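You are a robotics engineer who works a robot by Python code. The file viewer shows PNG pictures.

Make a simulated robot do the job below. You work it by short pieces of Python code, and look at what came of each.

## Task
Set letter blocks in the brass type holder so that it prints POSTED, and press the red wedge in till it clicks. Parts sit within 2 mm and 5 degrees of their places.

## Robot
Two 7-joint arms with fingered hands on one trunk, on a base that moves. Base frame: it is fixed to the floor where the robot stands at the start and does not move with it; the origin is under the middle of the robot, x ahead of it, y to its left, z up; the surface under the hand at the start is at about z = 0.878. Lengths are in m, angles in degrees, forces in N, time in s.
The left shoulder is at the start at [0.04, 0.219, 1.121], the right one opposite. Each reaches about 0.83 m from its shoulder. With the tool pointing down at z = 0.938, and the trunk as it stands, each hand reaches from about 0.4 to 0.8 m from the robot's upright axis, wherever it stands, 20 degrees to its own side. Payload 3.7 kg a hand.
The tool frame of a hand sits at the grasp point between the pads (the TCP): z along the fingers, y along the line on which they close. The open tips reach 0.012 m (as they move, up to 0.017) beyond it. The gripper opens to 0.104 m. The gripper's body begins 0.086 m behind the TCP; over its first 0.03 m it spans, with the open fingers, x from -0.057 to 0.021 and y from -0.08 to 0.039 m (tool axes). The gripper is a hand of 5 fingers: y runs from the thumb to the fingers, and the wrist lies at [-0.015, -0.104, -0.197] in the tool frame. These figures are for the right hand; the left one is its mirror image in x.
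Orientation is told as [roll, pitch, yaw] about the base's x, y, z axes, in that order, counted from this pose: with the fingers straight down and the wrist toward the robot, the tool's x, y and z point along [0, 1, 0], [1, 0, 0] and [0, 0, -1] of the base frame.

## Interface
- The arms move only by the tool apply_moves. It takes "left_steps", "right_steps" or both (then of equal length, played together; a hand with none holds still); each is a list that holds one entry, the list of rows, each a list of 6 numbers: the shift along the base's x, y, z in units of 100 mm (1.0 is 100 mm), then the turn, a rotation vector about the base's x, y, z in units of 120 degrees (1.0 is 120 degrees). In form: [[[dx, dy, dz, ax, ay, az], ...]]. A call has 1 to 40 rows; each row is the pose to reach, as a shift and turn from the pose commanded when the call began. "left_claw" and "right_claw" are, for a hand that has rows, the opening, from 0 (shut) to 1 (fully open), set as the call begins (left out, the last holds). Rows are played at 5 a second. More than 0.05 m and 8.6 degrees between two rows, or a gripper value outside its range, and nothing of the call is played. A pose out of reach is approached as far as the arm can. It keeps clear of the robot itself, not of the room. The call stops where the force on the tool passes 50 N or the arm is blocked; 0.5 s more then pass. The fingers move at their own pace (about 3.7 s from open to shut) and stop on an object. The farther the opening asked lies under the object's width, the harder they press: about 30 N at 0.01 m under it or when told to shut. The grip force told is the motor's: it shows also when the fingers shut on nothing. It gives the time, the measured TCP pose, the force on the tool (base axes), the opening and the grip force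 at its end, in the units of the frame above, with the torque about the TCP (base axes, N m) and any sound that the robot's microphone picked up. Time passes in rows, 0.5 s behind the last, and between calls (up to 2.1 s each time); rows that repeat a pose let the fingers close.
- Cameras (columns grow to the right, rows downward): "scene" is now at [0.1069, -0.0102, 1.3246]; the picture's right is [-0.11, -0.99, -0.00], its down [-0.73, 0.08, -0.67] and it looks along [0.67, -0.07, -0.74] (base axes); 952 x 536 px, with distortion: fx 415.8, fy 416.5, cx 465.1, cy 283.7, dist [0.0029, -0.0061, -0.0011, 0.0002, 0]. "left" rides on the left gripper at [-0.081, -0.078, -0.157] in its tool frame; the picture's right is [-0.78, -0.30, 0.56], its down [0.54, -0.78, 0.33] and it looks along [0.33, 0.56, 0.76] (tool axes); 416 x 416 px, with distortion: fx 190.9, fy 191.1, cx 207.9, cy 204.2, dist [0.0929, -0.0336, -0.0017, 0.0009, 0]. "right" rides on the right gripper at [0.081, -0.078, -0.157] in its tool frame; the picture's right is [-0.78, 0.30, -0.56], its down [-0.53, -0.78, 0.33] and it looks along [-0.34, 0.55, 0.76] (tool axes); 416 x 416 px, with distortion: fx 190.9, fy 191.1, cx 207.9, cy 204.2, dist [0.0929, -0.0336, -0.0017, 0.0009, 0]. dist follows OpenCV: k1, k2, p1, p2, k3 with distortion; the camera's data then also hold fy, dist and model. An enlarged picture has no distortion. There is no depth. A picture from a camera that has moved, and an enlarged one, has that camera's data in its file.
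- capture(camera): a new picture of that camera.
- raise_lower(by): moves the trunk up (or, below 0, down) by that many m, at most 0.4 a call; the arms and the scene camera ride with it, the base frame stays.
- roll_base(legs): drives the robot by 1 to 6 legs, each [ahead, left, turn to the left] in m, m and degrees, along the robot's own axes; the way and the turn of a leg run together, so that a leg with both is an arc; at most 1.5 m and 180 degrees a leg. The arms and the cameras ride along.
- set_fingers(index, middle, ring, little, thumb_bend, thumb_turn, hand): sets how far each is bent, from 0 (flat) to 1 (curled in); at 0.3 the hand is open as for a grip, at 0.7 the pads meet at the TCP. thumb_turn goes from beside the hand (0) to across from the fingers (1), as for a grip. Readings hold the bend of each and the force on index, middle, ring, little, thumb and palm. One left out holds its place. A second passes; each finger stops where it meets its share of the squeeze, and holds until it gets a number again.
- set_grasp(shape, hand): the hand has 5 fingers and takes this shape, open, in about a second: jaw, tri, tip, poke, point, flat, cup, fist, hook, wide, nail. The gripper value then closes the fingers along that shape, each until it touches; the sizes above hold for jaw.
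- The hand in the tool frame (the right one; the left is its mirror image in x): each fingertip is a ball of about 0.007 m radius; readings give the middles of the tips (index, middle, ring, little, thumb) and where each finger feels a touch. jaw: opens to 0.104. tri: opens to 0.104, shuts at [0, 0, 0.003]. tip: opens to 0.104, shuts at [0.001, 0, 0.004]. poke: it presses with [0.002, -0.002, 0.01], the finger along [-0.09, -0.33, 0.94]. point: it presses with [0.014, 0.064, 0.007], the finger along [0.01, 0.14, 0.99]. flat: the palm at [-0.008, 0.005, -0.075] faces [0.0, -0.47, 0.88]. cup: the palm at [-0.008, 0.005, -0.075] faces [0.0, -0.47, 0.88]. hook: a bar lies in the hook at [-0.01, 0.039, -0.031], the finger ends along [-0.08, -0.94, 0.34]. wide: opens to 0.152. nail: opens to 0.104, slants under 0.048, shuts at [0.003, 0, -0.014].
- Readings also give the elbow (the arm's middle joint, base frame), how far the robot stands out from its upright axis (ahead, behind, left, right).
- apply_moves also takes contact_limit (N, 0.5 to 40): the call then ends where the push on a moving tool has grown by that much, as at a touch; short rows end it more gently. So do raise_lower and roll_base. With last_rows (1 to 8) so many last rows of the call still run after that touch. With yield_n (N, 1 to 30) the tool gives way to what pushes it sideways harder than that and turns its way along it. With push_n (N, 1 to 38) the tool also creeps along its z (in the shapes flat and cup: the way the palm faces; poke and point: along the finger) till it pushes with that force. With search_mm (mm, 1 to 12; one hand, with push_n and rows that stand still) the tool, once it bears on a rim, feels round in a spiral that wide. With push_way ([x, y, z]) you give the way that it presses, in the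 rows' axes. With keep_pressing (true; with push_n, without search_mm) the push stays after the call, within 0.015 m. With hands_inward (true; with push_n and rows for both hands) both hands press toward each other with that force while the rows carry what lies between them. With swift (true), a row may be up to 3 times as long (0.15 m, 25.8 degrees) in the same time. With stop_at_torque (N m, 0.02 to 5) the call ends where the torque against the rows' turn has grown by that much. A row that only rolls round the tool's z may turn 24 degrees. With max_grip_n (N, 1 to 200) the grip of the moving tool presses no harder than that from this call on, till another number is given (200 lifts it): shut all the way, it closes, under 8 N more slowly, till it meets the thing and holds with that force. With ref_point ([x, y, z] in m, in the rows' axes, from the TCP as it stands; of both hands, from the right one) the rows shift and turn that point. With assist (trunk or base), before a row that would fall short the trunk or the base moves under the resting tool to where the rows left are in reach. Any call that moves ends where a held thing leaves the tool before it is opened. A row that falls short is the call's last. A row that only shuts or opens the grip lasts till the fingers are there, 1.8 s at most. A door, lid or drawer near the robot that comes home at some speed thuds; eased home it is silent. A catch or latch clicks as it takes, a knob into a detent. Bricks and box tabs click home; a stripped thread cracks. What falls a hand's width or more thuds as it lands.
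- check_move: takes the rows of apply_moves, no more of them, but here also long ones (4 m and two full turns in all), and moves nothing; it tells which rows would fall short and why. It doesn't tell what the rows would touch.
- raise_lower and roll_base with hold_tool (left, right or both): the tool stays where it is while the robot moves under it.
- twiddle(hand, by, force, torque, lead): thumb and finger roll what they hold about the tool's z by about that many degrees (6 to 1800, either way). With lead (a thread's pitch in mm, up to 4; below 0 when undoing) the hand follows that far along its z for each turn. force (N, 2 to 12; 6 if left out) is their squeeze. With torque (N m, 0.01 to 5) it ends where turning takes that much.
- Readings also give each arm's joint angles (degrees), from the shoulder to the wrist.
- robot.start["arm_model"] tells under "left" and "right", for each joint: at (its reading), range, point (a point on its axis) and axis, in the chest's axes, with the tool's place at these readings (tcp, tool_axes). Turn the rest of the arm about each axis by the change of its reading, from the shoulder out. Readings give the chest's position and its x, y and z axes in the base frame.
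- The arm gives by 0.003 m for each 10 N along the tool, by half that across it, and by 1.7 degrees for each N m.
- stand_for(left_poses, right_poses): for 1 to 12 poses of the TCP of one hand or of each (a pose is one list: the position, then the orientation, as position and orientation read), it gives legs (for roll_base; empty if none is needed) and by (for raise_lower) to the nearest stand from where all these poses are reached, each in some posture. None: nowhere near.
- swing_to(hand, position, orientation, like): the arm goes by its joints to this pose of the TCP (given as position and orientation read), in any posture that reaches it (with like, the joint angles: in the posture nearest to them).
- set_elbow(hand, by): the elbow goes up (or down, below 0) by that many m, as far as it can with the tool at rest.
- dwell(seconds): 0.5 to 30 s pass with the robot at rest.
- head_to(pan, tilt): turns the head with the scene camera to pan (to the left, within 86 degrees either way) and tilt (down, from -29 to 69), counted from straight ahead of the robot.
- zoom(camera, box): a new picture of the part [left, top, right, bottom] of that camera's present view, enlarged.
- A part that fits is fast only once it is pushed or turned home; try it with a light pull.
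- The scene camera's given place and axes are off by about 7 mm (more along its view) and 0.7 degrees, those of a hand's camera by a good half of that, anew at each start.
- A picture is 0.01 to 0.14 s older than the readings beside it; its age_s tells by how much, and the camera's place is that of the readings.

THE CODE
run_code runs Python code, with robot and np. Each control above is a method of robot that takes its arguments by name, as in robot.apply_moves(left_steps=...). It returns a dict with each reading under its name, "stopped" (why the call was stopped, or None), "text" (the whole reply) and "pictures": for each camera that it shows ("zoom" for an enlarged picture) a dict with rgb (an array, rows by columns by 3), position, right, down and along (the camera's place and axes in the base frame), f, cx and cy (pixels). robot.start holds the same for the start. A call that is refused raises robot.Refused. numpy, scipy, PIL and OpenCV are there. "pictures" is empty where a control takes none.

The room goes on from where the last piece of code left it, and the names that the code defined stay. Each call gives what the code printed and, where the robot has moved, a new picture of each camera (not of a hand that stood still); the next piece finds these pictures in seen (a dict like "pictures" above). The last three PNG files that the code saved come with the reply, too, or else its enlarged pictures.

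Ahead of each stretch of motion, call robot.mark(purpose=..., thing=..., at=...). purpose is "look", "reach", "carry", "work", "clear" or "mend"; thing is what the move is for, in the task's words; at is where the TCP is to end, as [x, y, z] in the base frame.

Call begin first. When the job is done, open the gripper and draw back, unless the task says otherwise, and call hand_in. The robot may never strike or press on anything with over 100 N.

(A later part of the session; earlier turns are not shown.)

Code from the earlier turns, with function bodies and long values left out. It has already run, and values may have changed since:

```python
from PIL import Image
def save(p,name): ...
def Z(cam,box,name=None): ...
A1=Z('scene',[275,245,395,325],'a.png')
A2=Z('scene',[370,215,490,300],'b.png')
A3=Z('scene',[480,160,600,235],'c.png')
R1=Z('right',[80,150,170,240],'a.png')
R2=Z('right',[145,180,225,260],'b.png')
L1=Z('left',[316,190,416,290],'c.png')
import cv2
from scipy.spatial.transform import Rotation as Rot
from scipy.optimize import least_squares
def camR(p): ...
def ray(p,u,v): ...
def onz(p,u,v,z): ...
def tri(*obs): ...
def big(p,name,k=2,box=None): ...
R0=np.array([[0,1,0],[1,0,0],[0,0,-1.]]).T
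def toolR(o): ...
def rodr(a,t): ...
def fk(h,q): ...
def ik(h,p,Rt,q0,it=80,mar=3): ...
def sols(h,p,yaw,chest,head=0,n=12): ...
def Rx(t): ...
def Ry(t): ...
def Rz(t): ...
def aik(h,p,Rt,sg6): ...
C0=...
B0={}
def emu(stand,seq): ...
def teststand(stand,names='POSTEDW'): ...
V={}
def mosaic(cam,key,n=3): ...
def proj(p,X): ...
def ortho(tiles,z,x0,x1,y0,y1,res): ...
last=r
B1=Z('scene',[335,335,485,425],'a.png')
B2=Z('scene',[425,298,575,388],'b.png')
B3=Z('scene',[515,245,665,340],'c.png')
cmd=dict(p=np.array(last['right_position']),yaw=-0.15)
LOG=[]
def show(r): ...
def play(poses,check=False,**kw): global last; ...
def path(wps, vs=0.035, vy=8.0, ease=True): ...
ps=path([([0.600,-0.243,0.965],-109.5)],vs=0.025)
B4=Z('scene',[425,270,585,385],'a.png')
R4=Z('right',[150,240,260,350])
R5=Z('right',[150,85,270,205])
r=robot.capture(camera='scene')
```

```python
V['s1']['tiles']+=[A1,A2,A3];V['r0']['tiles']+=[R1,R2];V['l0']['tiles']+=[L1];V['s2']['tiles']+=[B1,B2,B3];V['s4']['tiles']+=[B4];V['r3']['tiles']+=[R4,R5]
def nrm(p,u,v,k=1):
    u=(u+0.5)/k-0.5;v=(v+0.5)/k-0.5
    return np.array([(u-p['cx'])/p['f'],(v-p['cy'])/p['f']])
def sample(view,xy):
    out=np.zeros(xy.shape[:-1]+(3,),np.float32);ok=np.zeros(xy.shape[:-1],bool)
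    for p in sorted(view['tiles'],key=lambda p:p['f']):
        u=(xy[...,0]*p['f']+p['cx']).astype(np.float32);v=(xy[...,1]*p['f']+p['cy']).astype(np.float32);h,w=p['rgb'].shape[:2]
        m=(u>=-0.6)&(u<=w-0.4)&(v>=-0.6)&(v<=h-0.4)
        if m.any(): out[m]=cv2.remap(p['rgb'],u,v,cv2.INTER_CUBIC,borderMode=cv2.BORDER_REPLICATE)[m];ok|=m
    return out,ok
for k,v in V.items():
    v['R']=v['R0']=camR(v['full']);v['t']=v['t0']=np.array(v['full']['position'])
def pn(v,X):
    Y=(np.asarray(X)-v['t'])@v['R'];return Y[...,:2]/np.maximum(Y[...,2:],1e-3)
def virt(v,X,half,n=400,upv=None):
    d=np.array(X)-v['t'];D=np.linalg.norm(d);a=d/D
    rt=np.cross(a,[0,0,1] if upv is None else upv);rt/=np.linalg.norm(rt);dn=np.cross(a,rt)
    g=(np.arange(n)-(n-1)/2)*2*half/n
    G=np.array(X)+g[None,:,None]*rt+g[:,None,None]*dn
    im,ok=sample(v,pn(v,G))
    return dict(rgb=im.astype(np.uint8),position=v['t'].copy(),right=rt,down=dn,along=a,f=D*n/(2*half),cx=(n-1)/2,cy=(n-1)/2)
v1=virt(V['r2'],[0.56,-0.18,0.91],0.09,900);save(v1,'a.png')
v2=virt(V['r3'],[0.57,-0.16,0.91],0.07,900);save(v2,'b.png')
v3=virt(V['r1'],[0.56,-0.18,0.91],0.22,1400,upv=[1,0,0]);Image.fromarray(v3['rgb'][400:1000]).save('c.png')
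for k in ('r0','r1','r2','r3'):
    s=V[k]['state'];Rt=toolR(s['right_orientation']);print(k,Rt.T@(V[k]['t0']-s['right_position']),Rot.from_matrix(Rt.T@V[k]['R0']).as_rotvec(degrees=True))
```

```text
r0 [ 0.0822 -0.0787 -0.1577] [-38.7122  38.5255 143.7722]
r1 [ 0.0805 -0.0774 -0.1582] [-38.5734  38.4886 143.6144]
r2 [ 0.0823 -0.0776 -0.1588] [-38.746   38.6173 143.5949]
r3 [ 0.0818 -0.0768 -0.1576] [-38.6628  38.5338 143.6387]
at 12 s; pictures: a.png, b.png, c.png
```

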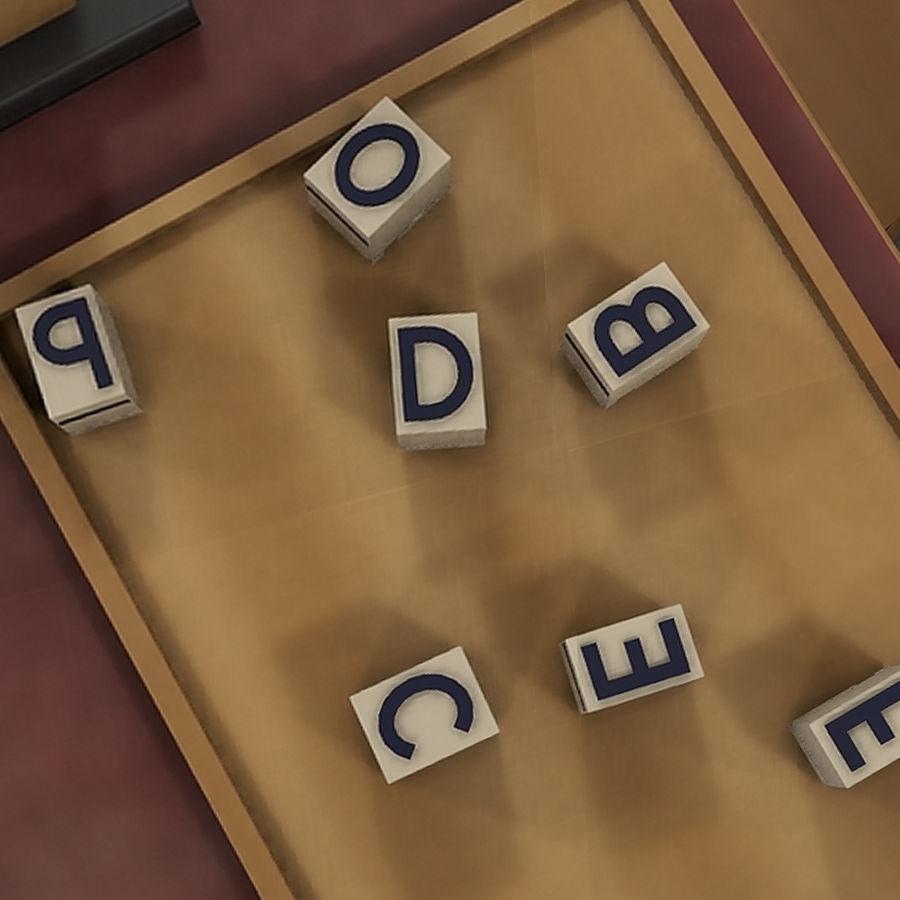

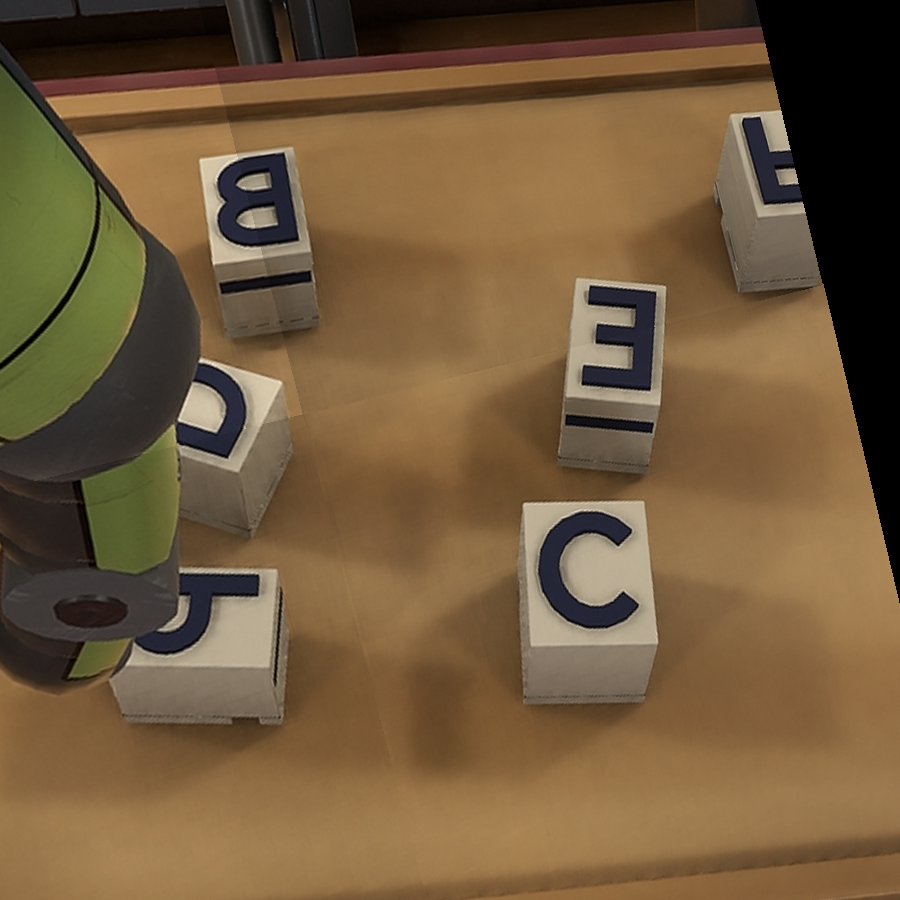

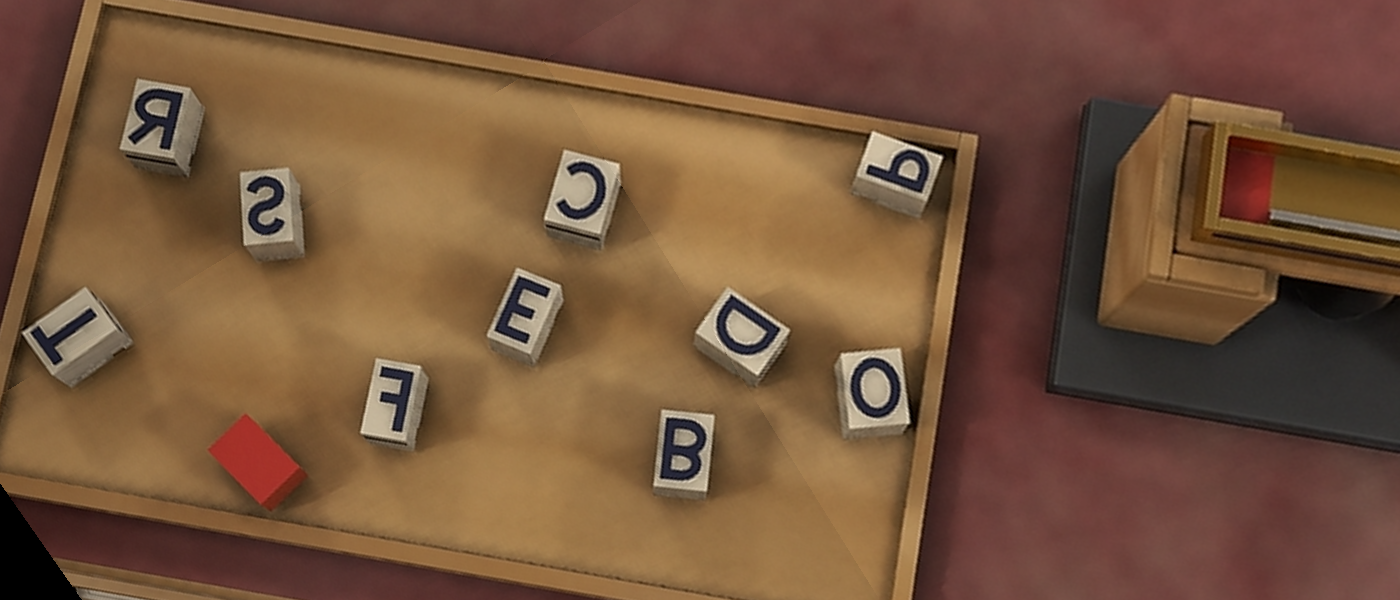

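```python
OBJ={n:dict(x=B0[n][0][0],y=B0[n][0][1],a=B0[n][1],w=0.016) for n in B0}
OBJ['P0']=OBJ.pop('P')
for n,p,uv,a in [('C',B2,(201,217),-10),('B',B2,(453,410),175),('F',B1,(632,274),-10),('R',B1,(220,108),-5),('P',B4,(396,263),-109)]:
    X=onz(p,*uv,0.912);OBJ[n]=dict(x=X[0],y=X[1],a=a,w=0.016)
OBJ['H']=dict(x=0.567,y=-0.384,a=-9.3,w=0.124)
GL=dict(L=0.024,zt=0.912,zb=0.888,HL=0.032,Hz=0.983,Wz=0.908,WL=0.024)
def corners(n,o=None,g=None,bottom=False):
    o=o or OBJ[n];g=g or GL
    L=g['HL'] if n=='H' else g['WL'] if n=='W' else g['L'];z=g['Hz'] if n=='H' else g['Wz'] if n=='W' else g['zt']
    if bottom:z=g['zb']
    a=np.radians(o['a']);u=np.array([np.cos(a),np.sin(a),0]);l=np.array([-np.sin(a),np.cos(a),0]);c=np.array([o['x'],o['y'],z])
    return np.array([c+s*L/2*u+t*o['w']/2*l for s,t in [(-1,1),(-1,-1),(1,-1),(1,1)]])
OBS=[]
def tonrm(vk,p,u,v,k=1):
    xy=nrm(p,u,v,k);d=camR(p)@np.array([*xy,1]);d=p.get('Rv',V[vk]['R0']).T@d;return d[:2]/d[2]
def add(vk,p,n,pts,k=1,bottom=False,ref=None):
    xy=np.array([tonrm(vk,p,*q,k) for q in pts]);pr=pn(V[vk],corners(n,bottom=bottom))
    if len(pts)==4: sh=xy.mean(0)-pr.mean(0);add.sh=sh
    else: sh=add.sh
    ids=[int(np.linalg.norm(pr+sh-q,axis=1).argmin()) for q in xy]
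    assert len(set(ids))==len(ids),(vk,n,ids)
    for i,q in zip(ids,xy): OBS.append((vk,n,i,bottom,q,p['f']))
add('s1',A3,'H',[(240,238),(192,158),(716,80),(780,153)])
add('r0',R2,'H',[(353,243),(416,163),(750,455),(703,551)],2)
add('s2',B3,'H',[(328,211),(283,134),(673,57),(732,126)])
add('r3',R5,'H',[(435,519),(587,606),(639,159),(523,67)],2)
for n,(p,cs) in C0.items(): add('s1',p,'P0' if n=='P' else n,cs)
add('s2',B1,'T',[(210,307),(268,335),(208,419),(150,385)]);add('s2',B1,'T',[(222,458)],bottom=True)
add('s2',B1,'S',[(345,123),(399,98),(438,165),(384,191)]);add('s2',B1,'S',[(392,236),(445,210)],bottom=True)
add('s2',B1,'W',[(531,451),(560,392),(466,362),(438,420)]);add('s2',B1,'W',[(536,485),(445,455)],bottom=True)
add('s2',B1,'F',[(595,240),(650,227),(670,309),(613,321)])
add('s2',B1,'R',[(181,80),(248,66),(259,137),(192,151)])
add('s2',B2,'E',[(169,311),(227,309),(230,387),(170,388)]);add('s2',B2,'E',[(173,434),(230,433)],bottom=True)
add('s2',B2,'C',[(161,186),(227,179),(242,247),(174,255)])
add('s2',B2,'D',[(496,252),(490,307),(398,294),(407,241)])
add('s2',B2,'O',[(562,255),(620,225),(673,285),(615,316)]);add('s2',B2,'O',[(610,364)],bottom=True)
add('s2',B2,'B',[(405,380),(464,364),(502,439),(441,458)])
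add('s2',B2,'P0',[(468,53),(552,48),(560,90),(475,95)])
add('s4',B4,'P',[(359,247),(426,240),(434,278),(366,286)])
add('s4',B4,'E',[(211,374),(255,372),(258,432),(212,434)])
add('s4',B4,'O',[(517,327),(562,305),(604,351),(558,375)])
add('s4',B4,'C',[(204,275),(256,269),(267,322),(214,329)])
add('r2',v1,'O',[(304,177),(386,96),(451,158),(369,238)]);add('r2',v1,'D',[(388,317),(476,312),(486,428),(397,434)])
add('r2',v1,'B',[(567,324),(665,262),(709,325),(611,389)]);add('r2',v1,'P0',[(15,309),(90,284),(128,395),(51,421)])
add('r2',v1,'C',[(349,695),(460,646),(499,732),(388,783)]);add('r2',v1,'E',[(566,639),(681,604),(704,677),(586,713)])
add('r3',v2,'B',[(199,158),(293,147),(311,253),(213,264)]);add('r3',v2,'E',[(576,278),(666,286),(660,405),(565,396)]);add('r3',v2,'E',[(558,466),(648,473)],bottom=True)
add('r3',v2,'C',[(523,503),(644,502),(658,643),(531,645)]);add('r3',v2,'C',[(524,704),(645,702)],bottom=True)
add('r3',v2,'D',[(283,381),(239,472)])
add('r3',v2,'P',[(277,569),(268,669)])
add('r1',v3,'R',[(136,79),(187,86),(171,155),(120,149)]);add('r1',v3,'C',[(563,150),(620,160),(603,231),(545,221)])
add('r1',v3,'O',[(840,351),(901,348),(910,423),(849,428)]);add('r1',v3,'B',[(659,409),(714,412),(707,486),(653,484)])
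add('r1',v3,'T',[(22,332),(82,289),(112,329),(51,374)]);add('r1',v3,'H',[(1216,122),(1208,231)])
add('r0',R1,'C',[(273,162),(338,123),(385,168),(320,209)],2);add('r0',R1,'E',[(135,221),(213,183),(248,226),(170,264)],2)
add('r0',R1,'O',[(496,454),(554,483),(518,552),(458,522)],2);add('r0',R1,'D',[(360,345),(420,333),(457,403),(396,416)],2)
add('l0',L1,'T',[(230,603),(274,495),(369,530),(325,641)],2);add('l0',L1,'S',[(371,236),(441,192),(541,280),(467,324)],2);add('l0',L1,'R',[(120,199),(203,172),(255,269),(169,294)],2)
MNT={c:np.zeros(6) for c in ('right','left','scene')};PRE=np.zeros(3);VN={}
def vpose(v,m,n,pre=None):
    R=v['R0']@Rot.from_rotvec(m[3:]).as_matrix();t=v['t0']+v['R0']@m[:3]
    R=Rot.from_rotvec(n[3:]).as_matrix()@R;t=t+n[:3]
    if pre is not None: Q=Rz(pre[2]);R=Q@R;t=Q@t+[pre[0],pre[1],0]
    return R,t
LINES=[]
def BA(sp=0.0005,sr=0.08,spre=0.002,verbose=True):
    global PRE
    vs=sorted({o[0] for o in OBS}|{o[0] for o in LINES});ns=sorted({o[1] for o in OBS}|{o[1] for o in LINES});gs=list(GL)
    x0=np.r_[np.concatenate([MNT[c] for c in MNT]),PRE,np.concatenate([VN.get(k,np.zeros(6)) for k in vs]),np.concatenate([[OBJ[n]['x'],OBJ[n]['y'],OBJ[n]['a']/1000,OBJ[n]['w']] for n in ns]),[GL[g] for g in gs]]
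    def un(x):
        m={c:x[6*i:6*i+6] for i,c in enumerate(MNT)};pre=x[18:21];i=21
        vn={k:x[i+6*j:i+6*j+6] for j,k in enumerate(vs)};i+=6*len(vs)
        ob={n:dict(x=x[i+4*j],y=x[i+4*j+1],a=x[i+4*j+2]*1000,w=x[i+4*j+3]) for j,n in enumerate(ns)};i+=4*len(ns)
        return m,pre,vn,ob,dict(zip(gs,x[i:]))
    iv=np.array([vs.index(o[0]) for o in OBS]);ic=np.array([ns.index(o[1])*8+o[2]+4*o[3] for o in OBS]);q=np.array([o[4] for o in OBS]);wt=np.array([min(o[5],1500) for o in OBS])[:,None]
    def res(x):
        m,pre,vn,ob,g=un(x)
        ps=[vpose(V[k],m[V[k]['cam']],vn[k],pre if k in('r0','l0','s1') else None) for k in vs]
        Rs=np.array([p[0] for p in ps]);ts=np.array([p[1] for p in ps])
        C=np.concatenate([np.r_[corners(n,ob[n],g),corners(n,ob[n],g,True)] for n in ns])
        Y=np.einsum('ni,nij->nj',C[ic]-ts[iv],Rs[iv]);r=[((Y[:,:2]/Y[:,2:]-q)*wt).ravel()]
        for c in m:
            s=(0.005,0.5) if c=='scene' else (0.003,0.3);r+=[m[c][:3]/s[0],np.degrees(m[c][3:])/s[1]]
        r+=[pre/[spre,spre,spre*2]]
        for k in vs:r+=[vn[k][:3]/sp,np.degrees(vn[k][3:])/sr]
        return np.concatenate(r)
    s=least_squares(res,x0,loss='soft_l1',f_scale=2,x_scale=1e-3)
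    m,PRE,vn,ob,g=un(s.x);MNT.update(m);VN.update(vn);OBJ.update(ob);GL.update(g)
    for k,v in V.items(): v['R'],v['t']=vpose(v,MNT[v['cam']],VN.get(k,np.zeros(6)),PRE if k in('r0','l0','s1') else None)
    sd=un(np.sqrt(np.diag(np.linalg.pinv(s.jac.T@s.jac))))
    r=s.fun[:2*len(OBS)].reshape(-1,2);print('rms',r.std(),'cost',s.cost,'worst',[(OBS[i][:4],r[i].round(1)) for i in np.argsort(-np.abs(r).max(1))[:4]])
    if verbose:
        for c in m:print(c,m[c][:3]*1e3,np.degrees(m[c][3:]),'sd',sd[0][c][:3]*1e3)
        print('pre',PRE)
        for k in vs:print(k,vn[k][:3]*1e3,np.degrees(vn[k][3:]))
        for n in ns:print(n,{k:round(float(v),4) for k,v in ob[n].items()},round(sd[3][n]['x']*1e3,2),round(sd[3][n]['y']*1e3,2))
    print({k:(round(float(v),4),round(float(sd[4][k])*1e3,2)) for k,v in g.items()})
BA(sp=0.00005,sr=0.005,verbose=False)
BA()
```

```text
Traceback (most recent call last):
  File "code19", line 52, in <module>
    add('r1',v3,'T',[(22,332),(82,289),(112,329),(51,374)]);add('r1',v3,'H',[(1216,122),(1208,231)])
                                                            ~~~^^^^^^^^^^^^^^^^^^^^^^^^^^^^^^^^^^^^^
  File "code19", line 21, in add
    assert len(set(ids))==len(ids),(vk,n,ids)
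           ^^^^^^^^^^^^^^^^^^^^^^^
AssertionError: ('r1', 'H', [0, 0])
at 12 s; pictures: none, as the robot has not moved
```

```python
def addi(vk,p,n,i,uv,k=1,bottom=False): OBS.append((vk,n,i,bottom,tonrm(vk,p,*uv,k),p['f']))
addi('r1',v3,'H',3,(1216,122));addi('r1',v3,'H',0,(1208,231))
add('r0',R1,'C',[(273,162),(338,123),(385,168),(320,209)],2);add('r0',R1,'E',[(135,221),(213,183),(248,226),(170,264)],2)
add('r0',R1,'O',[(496,454),(554,483),(518,552),(458,522)],2);add('r0',R1,'D',[(360,345),(420,333),(457,403),(396,416)],2)
add('l0',L1,'T',[(230,603),(274,495),(369,530),(325,641)],2);add('l0',L1,'S',[(371,236),(441,192),(541,280),(467,324)],2);add('l0',L1,'R',[(120,199),(203,172),(255,269),(169,294)],2)
MNT={c:np.zeros(6) for c in ('right','left','scene')};PRE=np.zeros(3);VN={}
def vpose(v,m,n,pre=None):
    R=v['R0']@Rot.from_rotvec(m[3:]).as_matrix();t=v['t0']+v['R0']@m[:3]
    R=Rot.from_rotvec(n[3:]).as_matrix()@R;t=t+n[:3]
    if pre is not None: Q=Rz(pre[2]);R=Q@R;t=Q@t+[pre[0],pre[1],0]
    return R,t
def BA(sp=0.0005,sr=0.08,spre=0.002,verbose=True):
    global PRE
    vs=sorted({o[0] for o in OBS});ns=sorted({o[1] for o in OBS});gs=list(GL)
    x0=np.r_[np.concatenate([MNT[c] for c in MNT]),PRE,np.concatenate([VN.get(k,np.zeros(6)) for k in vs]),np.concatenate([[OBJ[n]['x'],OBJ[n]['y'],OBJ[n]['a']/1000,OBJ[n]['w']] for n in ns]),[GL[g] for g in gs]]
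    def un(x):
        m={c:x[6*i:6*i+6] for i,c in enumerate(MNT)};pre=x[18:21];i=21
        vn={k:x[i+6*j:i+6*j+6] for j,k in enumerate(vs)};i+=6*len(vs)
        ob={n:dict(x=x[i+4*j],y=x[i+4*j+1],a=x[i+4*j+2]*1000,w=x[i+4*j+3]) for j,n in enumerate(ns)};i+=4*len(ns)
        return m,pre,vn,ob,dict(zip(gs,x[i:]))
    iv=np.array([vs.index(o[0]) for o in OBS]);ic=np.array([ns.index(o[1])*8+o[2]+4*o[3] for o in OBS]);q=np.array([o[4] for o in OBS]);wt=np.array([min(o[5],1500) for o in OBS])[:,None]
    def res(x):
        m,pre,vn,ob,g=un(x)
        ps=[vpose(V[k],m[V[k]['cam']],vn[k],pre if k in('r0','l0','s1') else None) for k in vs]
        Rs=np.array([p[0] for p in ps]);ts=np.array([p[1] for p in ps])
        C=np.concatenate([np.r_[corners(n,ob[n],g),corners(n,ob[n],g,True)] for n in ns])
        Y=np.einsum('ni,nij->nj',C[ic]-ts[iv],Rs[iv]);e=((Y[:,:2]/Y[:,2:]-q)*wt).ravel()/0.7;r=[e/(1+(e/3)**2)**0.25]
        for c in m:
            s=(0.005,0.5) if c=='scene' else (0.003,0.3);r+=[m[c][:3]/s[0],np.degrees(m[c][3:])/s[1]]
        r+=[pre/[spre,spre,spre*2]]
        for k in vs:r+=[vn[k][:3]/sp,np.degrees(vn[k][3:])/sr]
        return np.concatenate(r)
    s=least_squares(res,x0,x_scale=1e-3)
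    m,PRE,vn,ob,g=un(s.x);MNT.update(m);VN.update(vn);OBJ.update(ob);GL.update(g)
    for k,v in V.items(): v['R'],v['t']=vpose(v,MNT[v['cam']],VN.get(k,np.zeros(6)),PRE if k in('r0','l0','s1') else None)
    sd=un(np.sqrt(np.diag(np.linalg.pinv(s.jac.T@s.jac))))
    r=s.fun[:2*len(OBS)].reshape(-1,2);print('rms',r.std(),'cost',s.cost,'worst',[(OBS[i][:4],r[i].round(1)) for i in np.argsort(-np.abs(r).max(1))[:4]])
    if verbose:
        for c in m:print(c,m[c][:3]*1e3,np.degrees(m[c][3:]),'sd',sd[0][c][:3]*1e3)
        print('pre',PRE)
        for k in vs:print(k,vn[k][:3]*1e3,np.degrees(vn[k][3:]))
        for n in ns:print(n,{k:round(float(v),4) for k,v in ob[n].items()},round(sd[3][n]['x']*1e3,2),round(sd[3][n]['y']*1e3,2))
    print({k:(round(float(v),4),round(float(sd[4][k])*1e3,2)) for k,v in g.items()})
BA(sp=0.00005,sr=0.005)
BA()
```

```text
rms 8.790562440213511 cost 18284.799631748498 worst [(('r1', 'T', 2, False), array([ 1.4, 29. ])), (('r1', 'T', 3, False), array([ 4. , 28.8])), (('r1', 'T', 1, False), array([-3.9, 28.3])), (('r1', 'T', 0, False), array([-3.2, 28.2]))]
right [ 84.3081 -14.5682  28.3392] [ -7.8541 -12.4075   0.4117] sd [1.2006 0.8865 1.6373]
left [ 30.5453  10.3282 -20.4097] [-0.6262  2.0534  0.2965] sd [1.824  1.8774 1.9796]
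scene [26.2689 47.9486 39.7535] [ 4.4652 -1.4807  3.7201] sd [1.9104 1.9276 1.619 ]
pre [0.0354 0.0089 0.0026]
l0 [-0.0079 -0.007  -0.0013] [-0.0003  0.0005 -0.0002]
r0 [ 0.2366 -0.0007  0.0458] [ 0.0005 -0.0212 -0.0034]
r1 [-0.4291  0.0976 -0.0503] [0.0091 0.0453 0.0079]
r2 [ 0.2553 -0.3335 -0.1614] [-0.0215 -0.0162 -0.0009]
r3 [-0.0535  0.2461  0.1739] [ 0.0087  0.0057 -0.0039]
s1 [-0.2065  0.0131 -0.1693] [ 0.0043  0.0237 -0.0052]
s2 [ 0.2337 -0.0486  0.1788] [-0.0063 -0.0276  0.0032]
s4 [-0.0286  0.0328 -0.0161] [0.0021 0.0033 0.0019]
B {'x': 0.4981, 'y': -0.1742, 'a': 175.1674, 'w': 0.015} 0.5 0.51
C {'x': 0.5645, 'y': -0.1417, 'a': -12.433, 'w': 0.0179} 0.55 0.5
D {'x': 0.5247, 'y': -0.1871, 'a': 48.8921, 'w': 0.0159} 0.46 0.46
E {'x': 0.5298, 'y': -0.1263, 'a': 159.5902, 'w': 0.0142} 0.62 0.54
F {'x': 0.5091, 'y': -0.0935, 'a': -12.9926, 'w': 0.0119} 0.72 0.63
H {'x': 0.5439, 'y': -0.3622, 'a': -13.3821, 'w': 0.1071} 0.53 0.42
O {'x': 0.5078, 'y': -0.2211, 'a': -177.2269, 'w': 0.0166} 0.4 0.46
P {'x': 0.5574, 'y': -0.1958, 'a': -111.0971, 'w': 0.0141} 0.44 0.43
P0 {'x': 0.5742, 'y': -0.2328, 'a': -111.4451, 'w': 0.0147} 0.36 0.33
R {'x': 0.5974, 'y': -0.03, 'a': -10.4334, 'w': 0.0152} 0.93 0.65
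S {'x': 0.5704, 'y': -0.0616, 'a': -175.6847, 'w': 0.0131} 0.86 0.61
T {'x': 0.5353, 'y': -0.0095, 'a': 127.8906, 'w': 0.0149} 0.97 0.7
W {'x': 0.492, 'y': -0.0577, 'a': 41.4204, 'w': 0.0143} 0.85 0.7
{'L': (0.0215, 0.07), 'zt': (0.9506, 2.13), 'zb': (0.9394, 2.14), 'HL': (0.0298, 0.35), 'Hz': (0.9952, 2.12), 'Wz': (0.9523, 2.16), 'WL': (0.0207, 0.24)}
rms 1.8648410607720267 cost 4268.255514716554 worst [(('r1', 'H', 3, False), array([ 6.5, -4.5])), (('r3', 'H', 2, False), array([ 2.7, -6.4])), (('r3', 'E', 1, True), array([ 2.7, -6.3])), (('r3', 'H', 1, False), array([ 4. , -6.2]))]
right [-10.0225   5.6421 -10.54  ] [-2.1631 -2.2802  0.0859] sd [1.3993 1.214  1.6571]
left [-9.8371  8.24    0.8425] [-0.024  -0.567   0.9158] sd [2.0254 2.0702 2.0223]
scene [-18.8723  15.4743  -5.2357] [ 1.0113 -0.471   0.8894] sd [1.9004 2.0802 1.8262]
pre [0.026  0.0025 0.0065]
l0 [-0.0843  0.3421  0.059 ] [ 0.0679  0.0017 -0.0354]
r0 [ 7.9369 -0.6677  2.4645] [-0.0776 -2.0529 -0.1914]
r1 [-14.8222   0.8079  -4.6811] [0.0668 4.3824 0.3483]
r2 [ 9.8423 -6.1022  0.8187] [-1.0041 -1.5346  0.1822]
r3 [-2.8148  5.3956  1.4227] [-0.204   0.6898 -0.3783]
s1 [-6.2247  0.4709  1.0546] [-0.141   0.7937 -0.4134]
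s2 [ 4.4896 -0.8122 -1.6783] [ 0.1012 -0.394   0.2099]
s4 [1.6791 0.554  0.5406] [ 0.0493 -0.4338  0.196 ]
B {'x': 0.5291, 'y': -0.153, 'a': 173.4653, 'w': 0.0163} 0.78 0.8
C {'x': 0.6115, 'y': -0.1211, 'a': -15.1632, 'w': 0.0185} 0.85 0.86
D {'x': 0.5662, 'y': -0.1716, 'a': 54.3488, 'w': 0.0178} 0.75 0.77
E {'x': 0.5726, 'y': -0.1027, 'a': 157.1645, 'w': 0.015} 0.87 0.88
F {'x': 0.5442, 'y': -0.0626, 'a': -11.1568, 'w': 0.0139} 0.94 0.97
H {'x': 0.586, 'y': -0.3637, 'a': -9.9723, 'w': 0.1234} 0.78 0.67
O {'x': 0.5482, 'y': -0.212, 'a': -174.4221, 'w': 0.0186} 0.7 0.72
P {'x': 0.6023, 'y': -0.1796, 'a': -108.4818, 'w': 0.0162} 0.76 0.77
P0 {'x': 0.6202, 'y': -0.2216, 'a': -110.5035, 'w': 0.0159} 0.73 0.72
R {'x': 0.6367, 'y': 0.0141, 'a': -10.1693, 'w': 0.017} 1.16 1.12
S {'x': 0.6071, 'y': -0.022, 'a': -174.4967, 'w': 0.0152} 1.07 1.04
T {'x': 0.5666, 'y': 0.0372, 'a': 127.649, 'w': 0.0168} 1.17 1.15
W {'x': 0.5269, 'y': -0.0212, 'a': 44.6942, 'w': 0.0158} 1.05 1.05
{'L': (0.0238, 0.07), 'zt': (0.9102, 2.27), 'zb': (0.8896, 2.31), 'HL': (0.032, 0.26), 'Hz': (0.976, 2.19), 'Wz': (0.9077, 2.31), 'WL': (0.024, 0.21)}
at 12 s; pictures: none, as the robot has not moved
```

```python
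old=[o for o in OBS if o[0]=='r1'];OBS[:]=[o for o in OBS if o[0]!='r1']
pts=[(136,79),(187,86),(171,155),(120,149),(563,150),(620,160),(603,231),(545,221),(840,351),(901,348),(910,423),(849,428),(659,409),(714,412),(707,486),(653,484),(22,332),(82,289),(112,329),(51,374),(1216,122),(1208,231)]
for o,(u,v) in zip(old,pts): addi('r1',v3,o[1],o[2],(u,v+400))
for c in MNT:MNT[c]=np.zeros(6)
VN.clear();PRE=np.zeros(3)
BA(sp=0.00005,sr=0.005)
BA()
```

```text
rms 1.1237572726319018 cost 272.7007484217981 worst [(('r1', 'H', 0, False), array([-2.6, -4.3])), (('r1', 'C', 1, False), array([-4. , -0.4])), (('r1', 'T', 1, False), array([ 3.9, -0.2])), (('r1', 'B', 3, False), array([-3.7,  2.4]))]
right [4.6976 4.7108 1.7164] [ 0.2203 -0.4847 -0.0392] sd [1.1376 0.7705 1.5522]
left [-1.8977  0.8252  1.4869] [-0.1819 -0.2765 -0.1624] sd [1.8478 1.9225 1.9158]
scene [ 0.5548  2.5917 -5.4613] [-0.0931 -0.2385 -0.1215] sd [1.4774 1.7199 1.4715]
pre [-0.     -0.0011  0.0008]
l0 [ 0.0002  0.0007 -0.0001] [ 0.     -0.      0.0001]
r0 [ 0.014  -0.0433  0.0093] [-0.0039 -0.0015 -0.0019]
r1 [ 0.0004  0.0589 -0.0188] [0.0058 0.0006 0.0015]
r2 [-0.0362 -0.0156  0.0199] [-0.0013  0.0023  0.0002]
r3 [ 0.0222 -0.0008 -0.0105] [ 0.0003 -0.001   0.0003]
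s1 [-0.0143  0.042  -0.0201] [0.0037 0.0025 0.003 ]
s2 [0.0392 0.0023 0.0198] [ 0.0002 -0.0047  0.0011]
s4 [-0.0256 -0.0441  0.0005] [-0.0039  0.0022 -0.004 ]
B {'x': 0.5102, 'y': -0.1765, 'a': 174.2134, 'w': 0.0161} 0.32 0.29
C {'x': 0.5925, 'y': -0.1436, 'a': -14.5748, 'w': 0.0184} 0.38 0.23
D {'x': 0.5478, 'y': -0.1946, 'a': 55.4941, 'w': 0.0178} 0.27 0.23
E {'x': 0.5537, 'y': -0.126, 'a': 157.8259, 'w': 0.0149} 0.42 0.26
F {'x': 0.5251, 'y': -0.0855, 'a': -10.6412, 'w': 0.014} 0.54 0.36
H {'x': 0.5695, 'y': -0.3862, 'a': -9.4677, 'w': 0.125} 0.34 0.19
O {'x': 0.5301, 'y': -0.2357, 'a': -173.9905, 'w': 0.0188} 0.2 0.23
P {'x': 0.5838, 'y': -0.2014, 'a': -107.4023, 'w': 0.0162} 0.27 0.2
P0 {'x': 0.6023, 'y': -0.2444, 'a': -109.7165, 'w': 0.0159} 0.19 0.17
R {'x': 0.6152, 'y': -0.0072, 'a': -8.7709, 'w': 0.0169} 0.73 0.33
S {'x': 0.5863, 'y': -0.044, 'a': -173.8208, 'w': 0.0152} 0.64 0.32
T {'x': 0.5455, 'y': 0.0147, 'a': 128.384, 'w': 0.0166} 0.75 0.38
W {'x': 0.5074, 'y': -0.0441, 'a': 45.7971, 'w': 0.016} 0.65 0.4
{'L': (0.0237, 0.04), 'zt': (0.9104, 2.05), 'zb': (0.8896, 2.06), 'HL': (0.032, 0.19), 'Hz': (0.9788, 2.04), 'Wz': (0.9073, 2.08), 'WL': (0.0239, 0.19)}
rms 1.0837734185713184 cost 247.18581932944372 worst [(('r1', 'H', 0, False), array([-1.6, -4. ])), (('r1', 'T', 1, False), array([ 3.8, -0.6])), (('r1', 'C', 1, False), array([-3.6, -0. ])), (('r0', 'D', 0, False), array([0.9, 3.6]))]
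right [3.6505 2.2017 1.9512] [-0.0641 -0.2096  0.0786] sd [1.347  1.107  1.6254]
left [-1.3142 -0.9118  2.0745] [ 0.0482 -0.1951 -0.0776] sd [1.9802 2.0572 1.9972]
scene [ 0.301   1.278  -4.3146] [-0.0791 -0.1211  0.1659] sd [1.8358 1.9649 1.7265]
pre [-0.0003 -0.0002  0.0002]
l0 [ 0.0624  0.0342 -0.0153] [ 0.0067 -0.0119  0.0069]
r0 [-0.0781 -0.1371  0.2147] [-0.0087 -0.0041 -0.0439]
r1 [ 0.1396  0.2048 -0.3475] [ 0.0272  0.0231 -0.0113]
r2 [-0.1813 -0.1945  0.243 ] [-0.0445  0.0223  0.0163]
r3 [ 0.0952  0.0775 -0.1164] [ 0.0005 -0.041   0.0372]
s1 [-0.0018  0.0923 -0.1722] [-0.0188  0.0016  0.0539]
s2 [ 0.1368 -0.1153  0.0584] [0.0005 0.0097 0.0158]
s4 [-0.1718  0.0372  0.1355] [ 0.0238 -0.0118 -0.0707]
B {'x': 0.5112, 'y': -0.1774, 'a': 173.8807, 'w': 0.0162} 0.73 0.73
C {'x': 0.5937, 'y': -0.145, 'a': -14.8792, 'w': 0.0184} 0.79 0.75
D {'x': 0.5487, 'y': -0.1957, 'a': 55.1487, 'w': 0.0178} 0.7 0.69
E {'x': 0.555, 'y': -0.1272, 'a': 157.5181, 'w': 0.0149} 0.81 0.77
F {'x': 0.5267, 'y': -0.0866, 'a': -10.929, 'w': 0.014} 0.9 0.84
H {'x': 0.5696, 'y': -0.3874, 'a': -9.762, 'w': 0.125} 0.76 0.64
O {'x': 0.5307, 'y': -0.2367, 'a': -174.293, 'w': 0.0188} 0.66 0.67
P {'x': 0.5847, 'y': -0.2027, 'a': -107.7991, 'w': 0.0161} 0.71 0.69
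P0 {'x': 0.6028, 'y': -0.2458, 'a': -110.0075, 'w': 0.0159} 0.68 0.67
R {'x': 0.617, 'y': -0.0088, 'a': -9.0757, 'w': 0.0169} 1.1 0.96
S {'x': 0.5881, 'y': -0.0454, 'a': -174.1145, 'w': 0.0151} 1.01 0.89
T {'x': 0.5475, 'y': 0.0135, 'a': 128.1553, 'w': 0.0166} 1.13 0.98
W {'x': 0.5092, 'y': -0.0451, 'a': 45.5042, 'w': 0.016} 1.0 0.91
{'L': (0.0237, 0.06), 'zt': (0.911, 2.21), 'zb': (0.8903, 2.24), 'HL': (0.032, 0.2), 'Hz': (0.9789, 2.15), 'Wz': (0.9079, 2.24), 'WL': (0.0239, 0.2)}
at 12 s; pictures: none, as the robot has not moved
```

```python
def fix(vk,p):
    v=V[vk];q=dict(p);q['position']=v['t'];q['right'],q['down'],q['along']=v['R'].T;return q
def toH(X):
    o=OBJ['H'];a=np.radians(o['a']);d=np.asarray(X)-[o['x'],o['y'],GL['Hz']];return (d@Rz(a))*1000
def fromH(u,l,z):
    o=OBJ['H'];return np.array([o['x'],o['y'],GL['Hz']])+Rz(np.radians(o['a']))@np.array([u,l,z])/1000
b3=fix('s2',B3);r5=fix('r3',R5);a3=fix('s1',A3);r2=fix('r0',R2)
X,e=tri((b3,350,154),(r5,461/2,486/2),(a3,282,192),(r2,447/2,232/2));print('red corner',toH(X),e)
X,e=tri((b3,379,187),(r5,532/2,516/2));print('rib end',toH(X),e)
print('inner',[toH(onz(r5,u/2,v/2,GL['Hz'])) for u,v in [(532,90),(623,164),(457,510),(574,580)]])
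from PIL import ImageDraw
def balls(vk,st,half=0.05,n=700,Xc=None):
    Rt=toolR(st['right_orientation']);tp=np.array(st['right_position'])
    p=virt(V[vk],tp if Xc is None else Xc,half,n);im=Image.fromarray((255*(p['rgb']/255.)**0.7).astype(np.uint8));d=ImageDraw.Draw(im)
    for i in (0,4):
        X=tp+Rt@np.array(st['right_fingertips'][i]);u,v=proj(p,X[None])[0];r=0.007*p['f']/np.linalg.norm(X-p['position'])
        d.ellipse([u-r,v-r,u+r,v+r],outline=(0,255,255))
    return im
def hcat(ims,name):
    W=sum(i.width for i in ims);o=Image.new('RGB',(W,max(i.height for i in ims)));x=0
    for i in ims:o.paste(i,(x,0));x+=i.width
    o.save(name)
hcat([balls('r3',V['r3']['state']),balls('s4',V['r3']['state'])],'a.png')
hcat([balls('r2',V['r2']['state']),balls('s3',V['r2']['state'])],'b.png')
```

```text
red corner [ 9.1099 43.9809 -6.7713] [0.5, 1.5, 0.5, 1.3]
rib end [-6.2976 42.6312 -6.0075] [0.7, 0.7]
inner [array([ 12.695 , -57.5359,   0.    ]), array([-12.4055, -57.0266,   0.    ]), array([12.4259, 58.4097,  0.    ]), array([-12.6122,  58.2162,   0.    ])]
at 12 s; pictures: a.png, b.png
```

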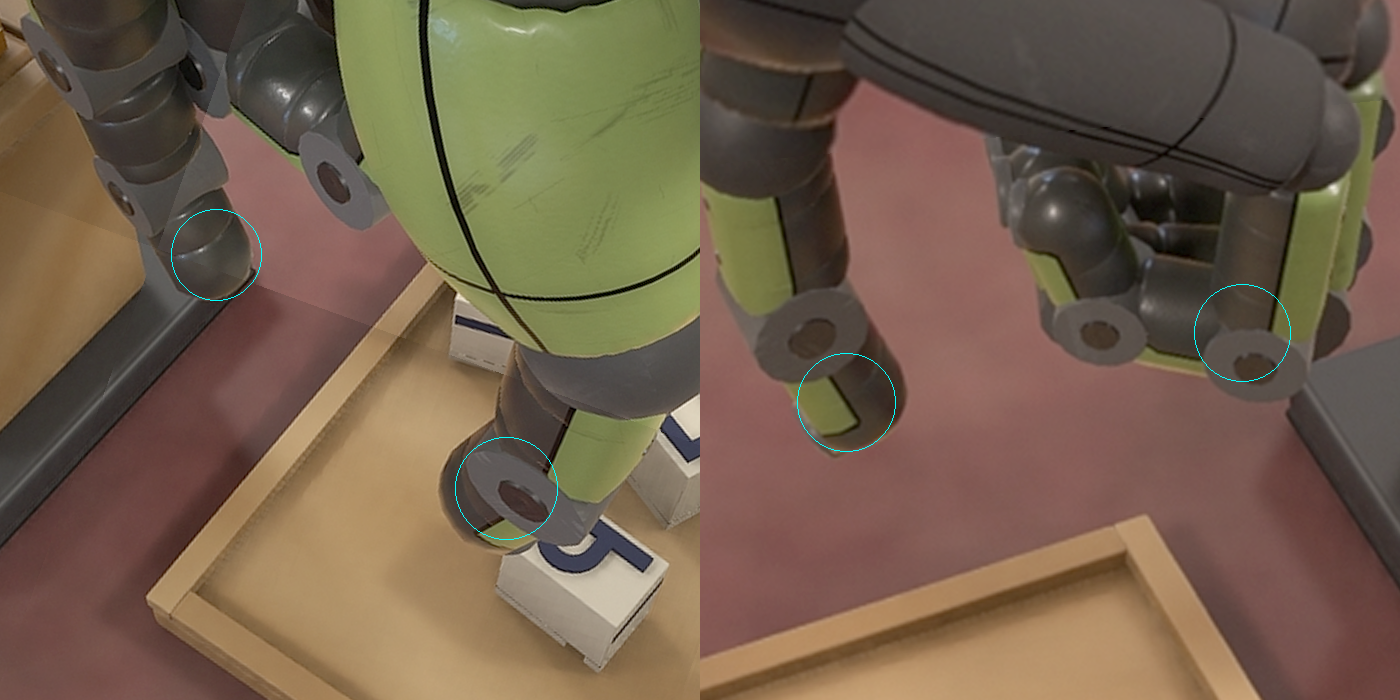

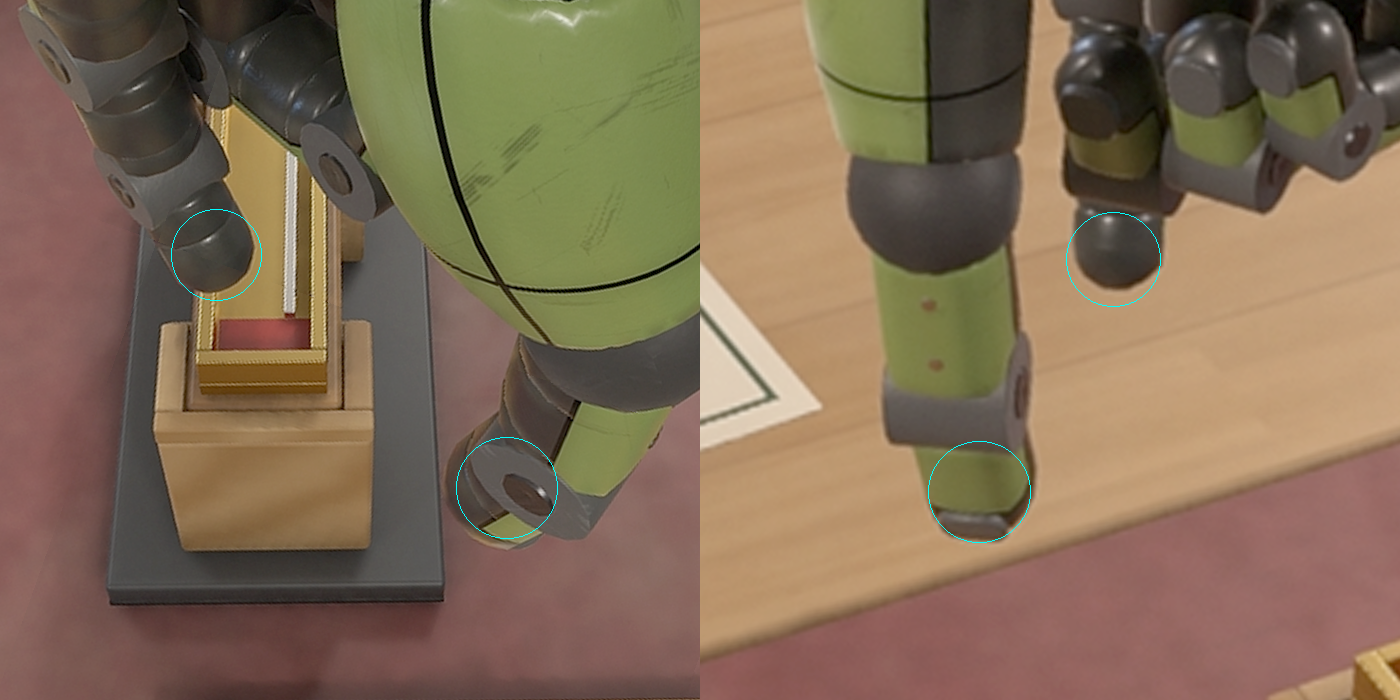

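```python
def onH(p,u,v,axis,val):
    o,d=ray(p,u,v);a=toH(o);b=toH(o+d)-a;return a+b*(val-a[axis])/b[axis]
print(onH(b3,350,154,0,12.5),onH(a3,282,192,0,12.5),onH(a3,701,128,0,12.5),onH(b3,660,92,0,12.5),onH(r2,447/2,232/2,0,12.5))
print('top inner',onH(a3,704,92,0,12.5),onH(b3,667,68,0,12.5))
h2=virt(V['r2'],fromH(0,15,-5),0.05,900);save(h2,'a.png')
h1=virt(V['r1'],fromH(0,0,-5),0.07,900,upv=[1,0,0]);save(h1,'b.png')
```

```text
[12.5    41.4597 -9.9524] [12.5    42.3098 -9.6063] [ 12.5    -59.012   -9.7206] [ 12.5    -59.1798 -10.1124] [12.5    42.7279 -9.6751]
top inner [ 12.5    -57.939   -0.3594] [ 12.5    -58.6049  -0.434 ]
at 12 s; pictures: a.png, b.png
```

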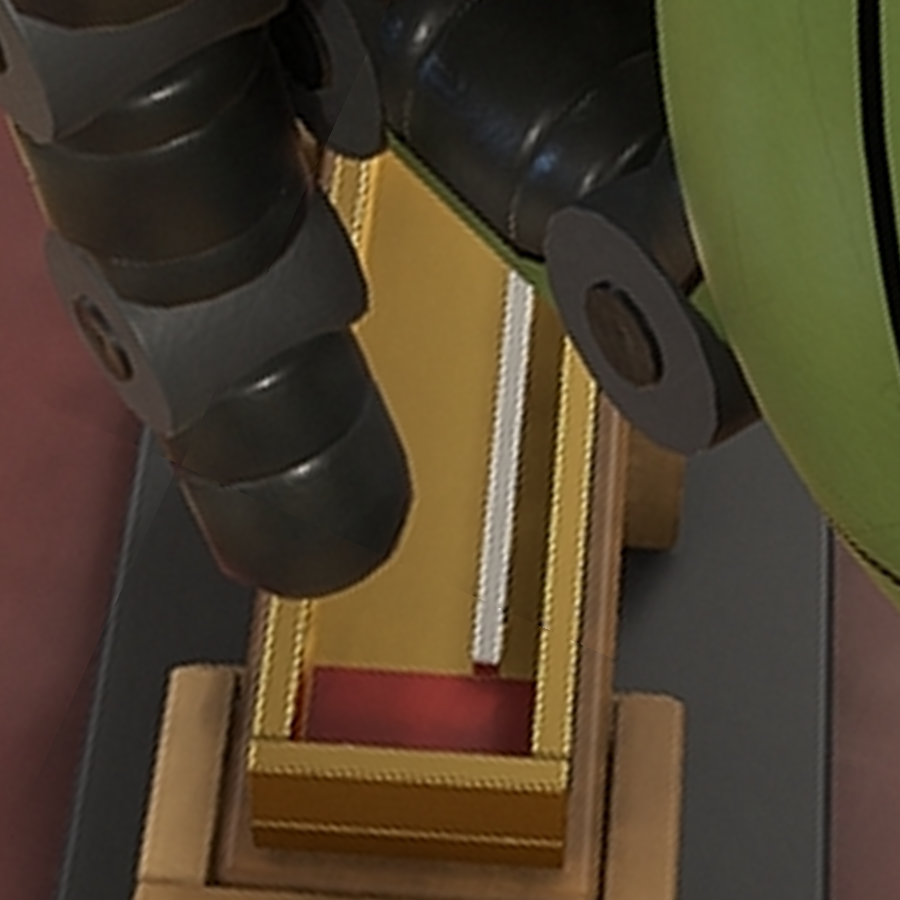

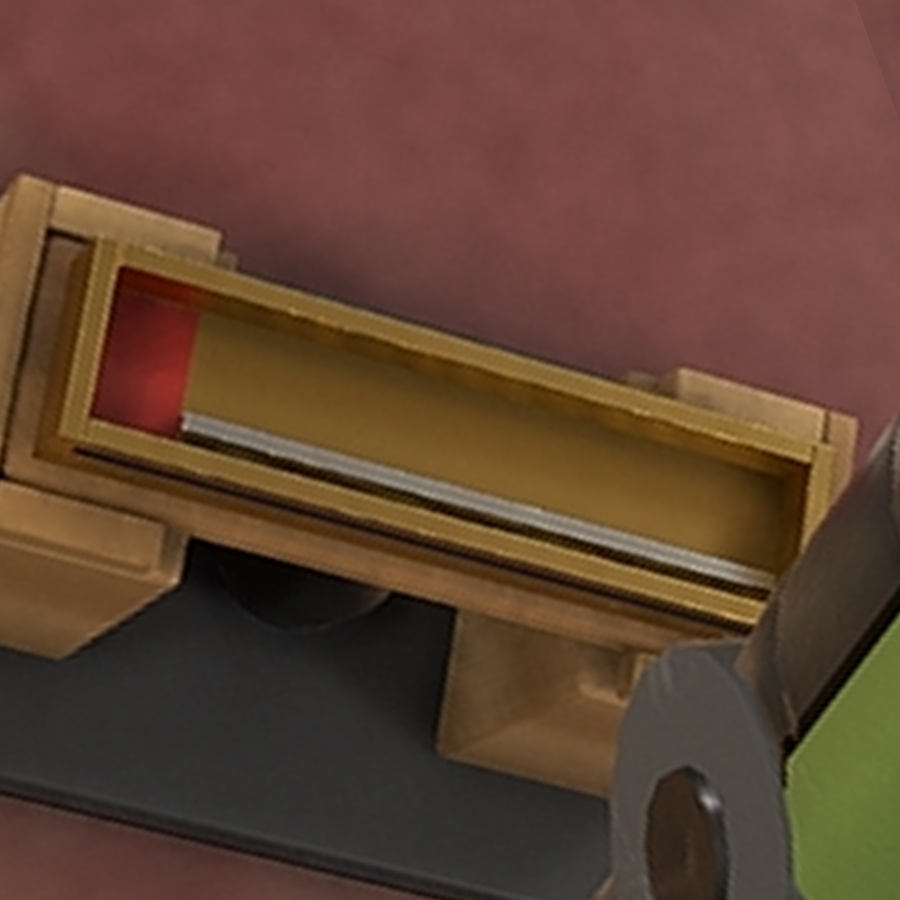

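```python
CT=[]
def addct(st,p):
    Rt=toolR(st['right_orientation']);CT.append((Rt.T@(np.array(p['position'])-st['right_position']),Rot.from_matrix(Rt.T@camR(p))))
for k in ('r0','r1','r2','r3'): addct(V[k]['state'],V[k]['full'])
CC=np.array([0.0814,-0.0777,-0.1574]);RCT=Rot.concatenate([c[1] for c in CT]).mean().as_matrix()
def toolpose(v):
    Rt=v['R0']@RCT.T;return v['t0']-Rt@CC,Rt
def rpy(Rt): return Rot.from_matrix(Rt@R0.T).as_euler('xyz',degrees=True)
def view(cam,key,boxes):
    ps=[Z(cam,[int(x) for x in b]) for b in boxes];v=dict(cam=cam,tiles=ps,full=ps[0],state=last,R0=camR(ps[0]),t0=np.array(ps[0]['position']),cmd=dict(cmd))
    v['R'],v['t']=vpose(v,MNT[cam],np.zeros(6));V[key]=v
    if cam=='right':
        addct(last,ps[0]);t,Rt=toolpose(v);print(key,'cam tcp',t,rpy(Rt).round(2),'minus cmd',((t-cmd['p'])*1e3).round(1))
    return v
def boxat(cam,X,w,h=None):
    p=robot.capture(camera=cam)['pictures'][cam];u,v=proj(p,np.array(X)[None])[0];h=h or (w if cam!='scene' else w*536/952)
    Hh,Ww=p['rgb'].shape[:2];u=np.clip(u,w/2,Ww-w/2);v=np.clip(v,h/2,Hh-h/2)
    return [u-w/2,v-h/2,u+w/2,v+h/2]
for k,c in (('r1',[0.4931,-0.2427,1.3613]),('r2',[0.575,-0.246,1.1]),('r3',[0.6,-0.243,0.965])):
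    t,Rt=toolpose(V[k]);print(k,t,rpy(Rt),(t-c)*1e3)
cmd['p']=cmd['p']+[-0.001,0,0.0005]
robot.mark(purpose='reach',thing='letter block P',at=[0.5845,-0.2022,0.911])
r=play(path([([0.5845,-0.2022,0.95],-107.6),([0.5845,-0.2022,0.93],-107.6)],vs=0.02))
v=view('right','r4',[[150,195,250,295],[140,60,260,180],[130,295,251,416]])
v=view('scene','s5',[[425,270,585,385]])
hcat([balls('r4',last),balls('s5',last)],'a.png')
```

```text
r1 [ 0.4933 -0.2434  1.362 ] [ 0.1346  0.2601 -0.1252] [ 0.2067 -0.698   0.6582]
r2 [ 0.5736 -0.2457  1.1   ] [  0.1502   0.231  -55.1748] [-1.3732  0.2887 -0.0248]
r3 [ 0.5981 -0.2434  0.9668] [   0.0988   -0.092  -109.7812] [-1.9227 -0.3968  1.7848]
t 13.1 stop None | pos [0.5837, -0.2013, 0.9314] [0.0, -0.2, -107.9] cmd [ 0.5845 -0.2022  0.93  ] -107.6 | F [-0.5, 0.8, -0.4] T [-0.01, 0.01, -0.06] | w 0.0435 g 0.1 [0.0, 0.1, 0.1, 0.1, 0.0, 0.0]
   tips [0.0001, 0.0287, 0.0037] [-0.0004, -0.0298, 0.0032] q [95.6, 29.0, -117.7, 88.6, -93.4, 101.2, -13.9] chest [0.1152, 0.0494, 1.2311]
   >> right joints allow a turn about the tool's z of: [200.0, -130.0]
r4 cam tcp [ 0.584  -0.2015  0.931 ] [   0.02   -0.2  -107.86] minus cmd [-0.5  0.7  1. ]
at 13 s; pictures: scene, right, a.png
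```

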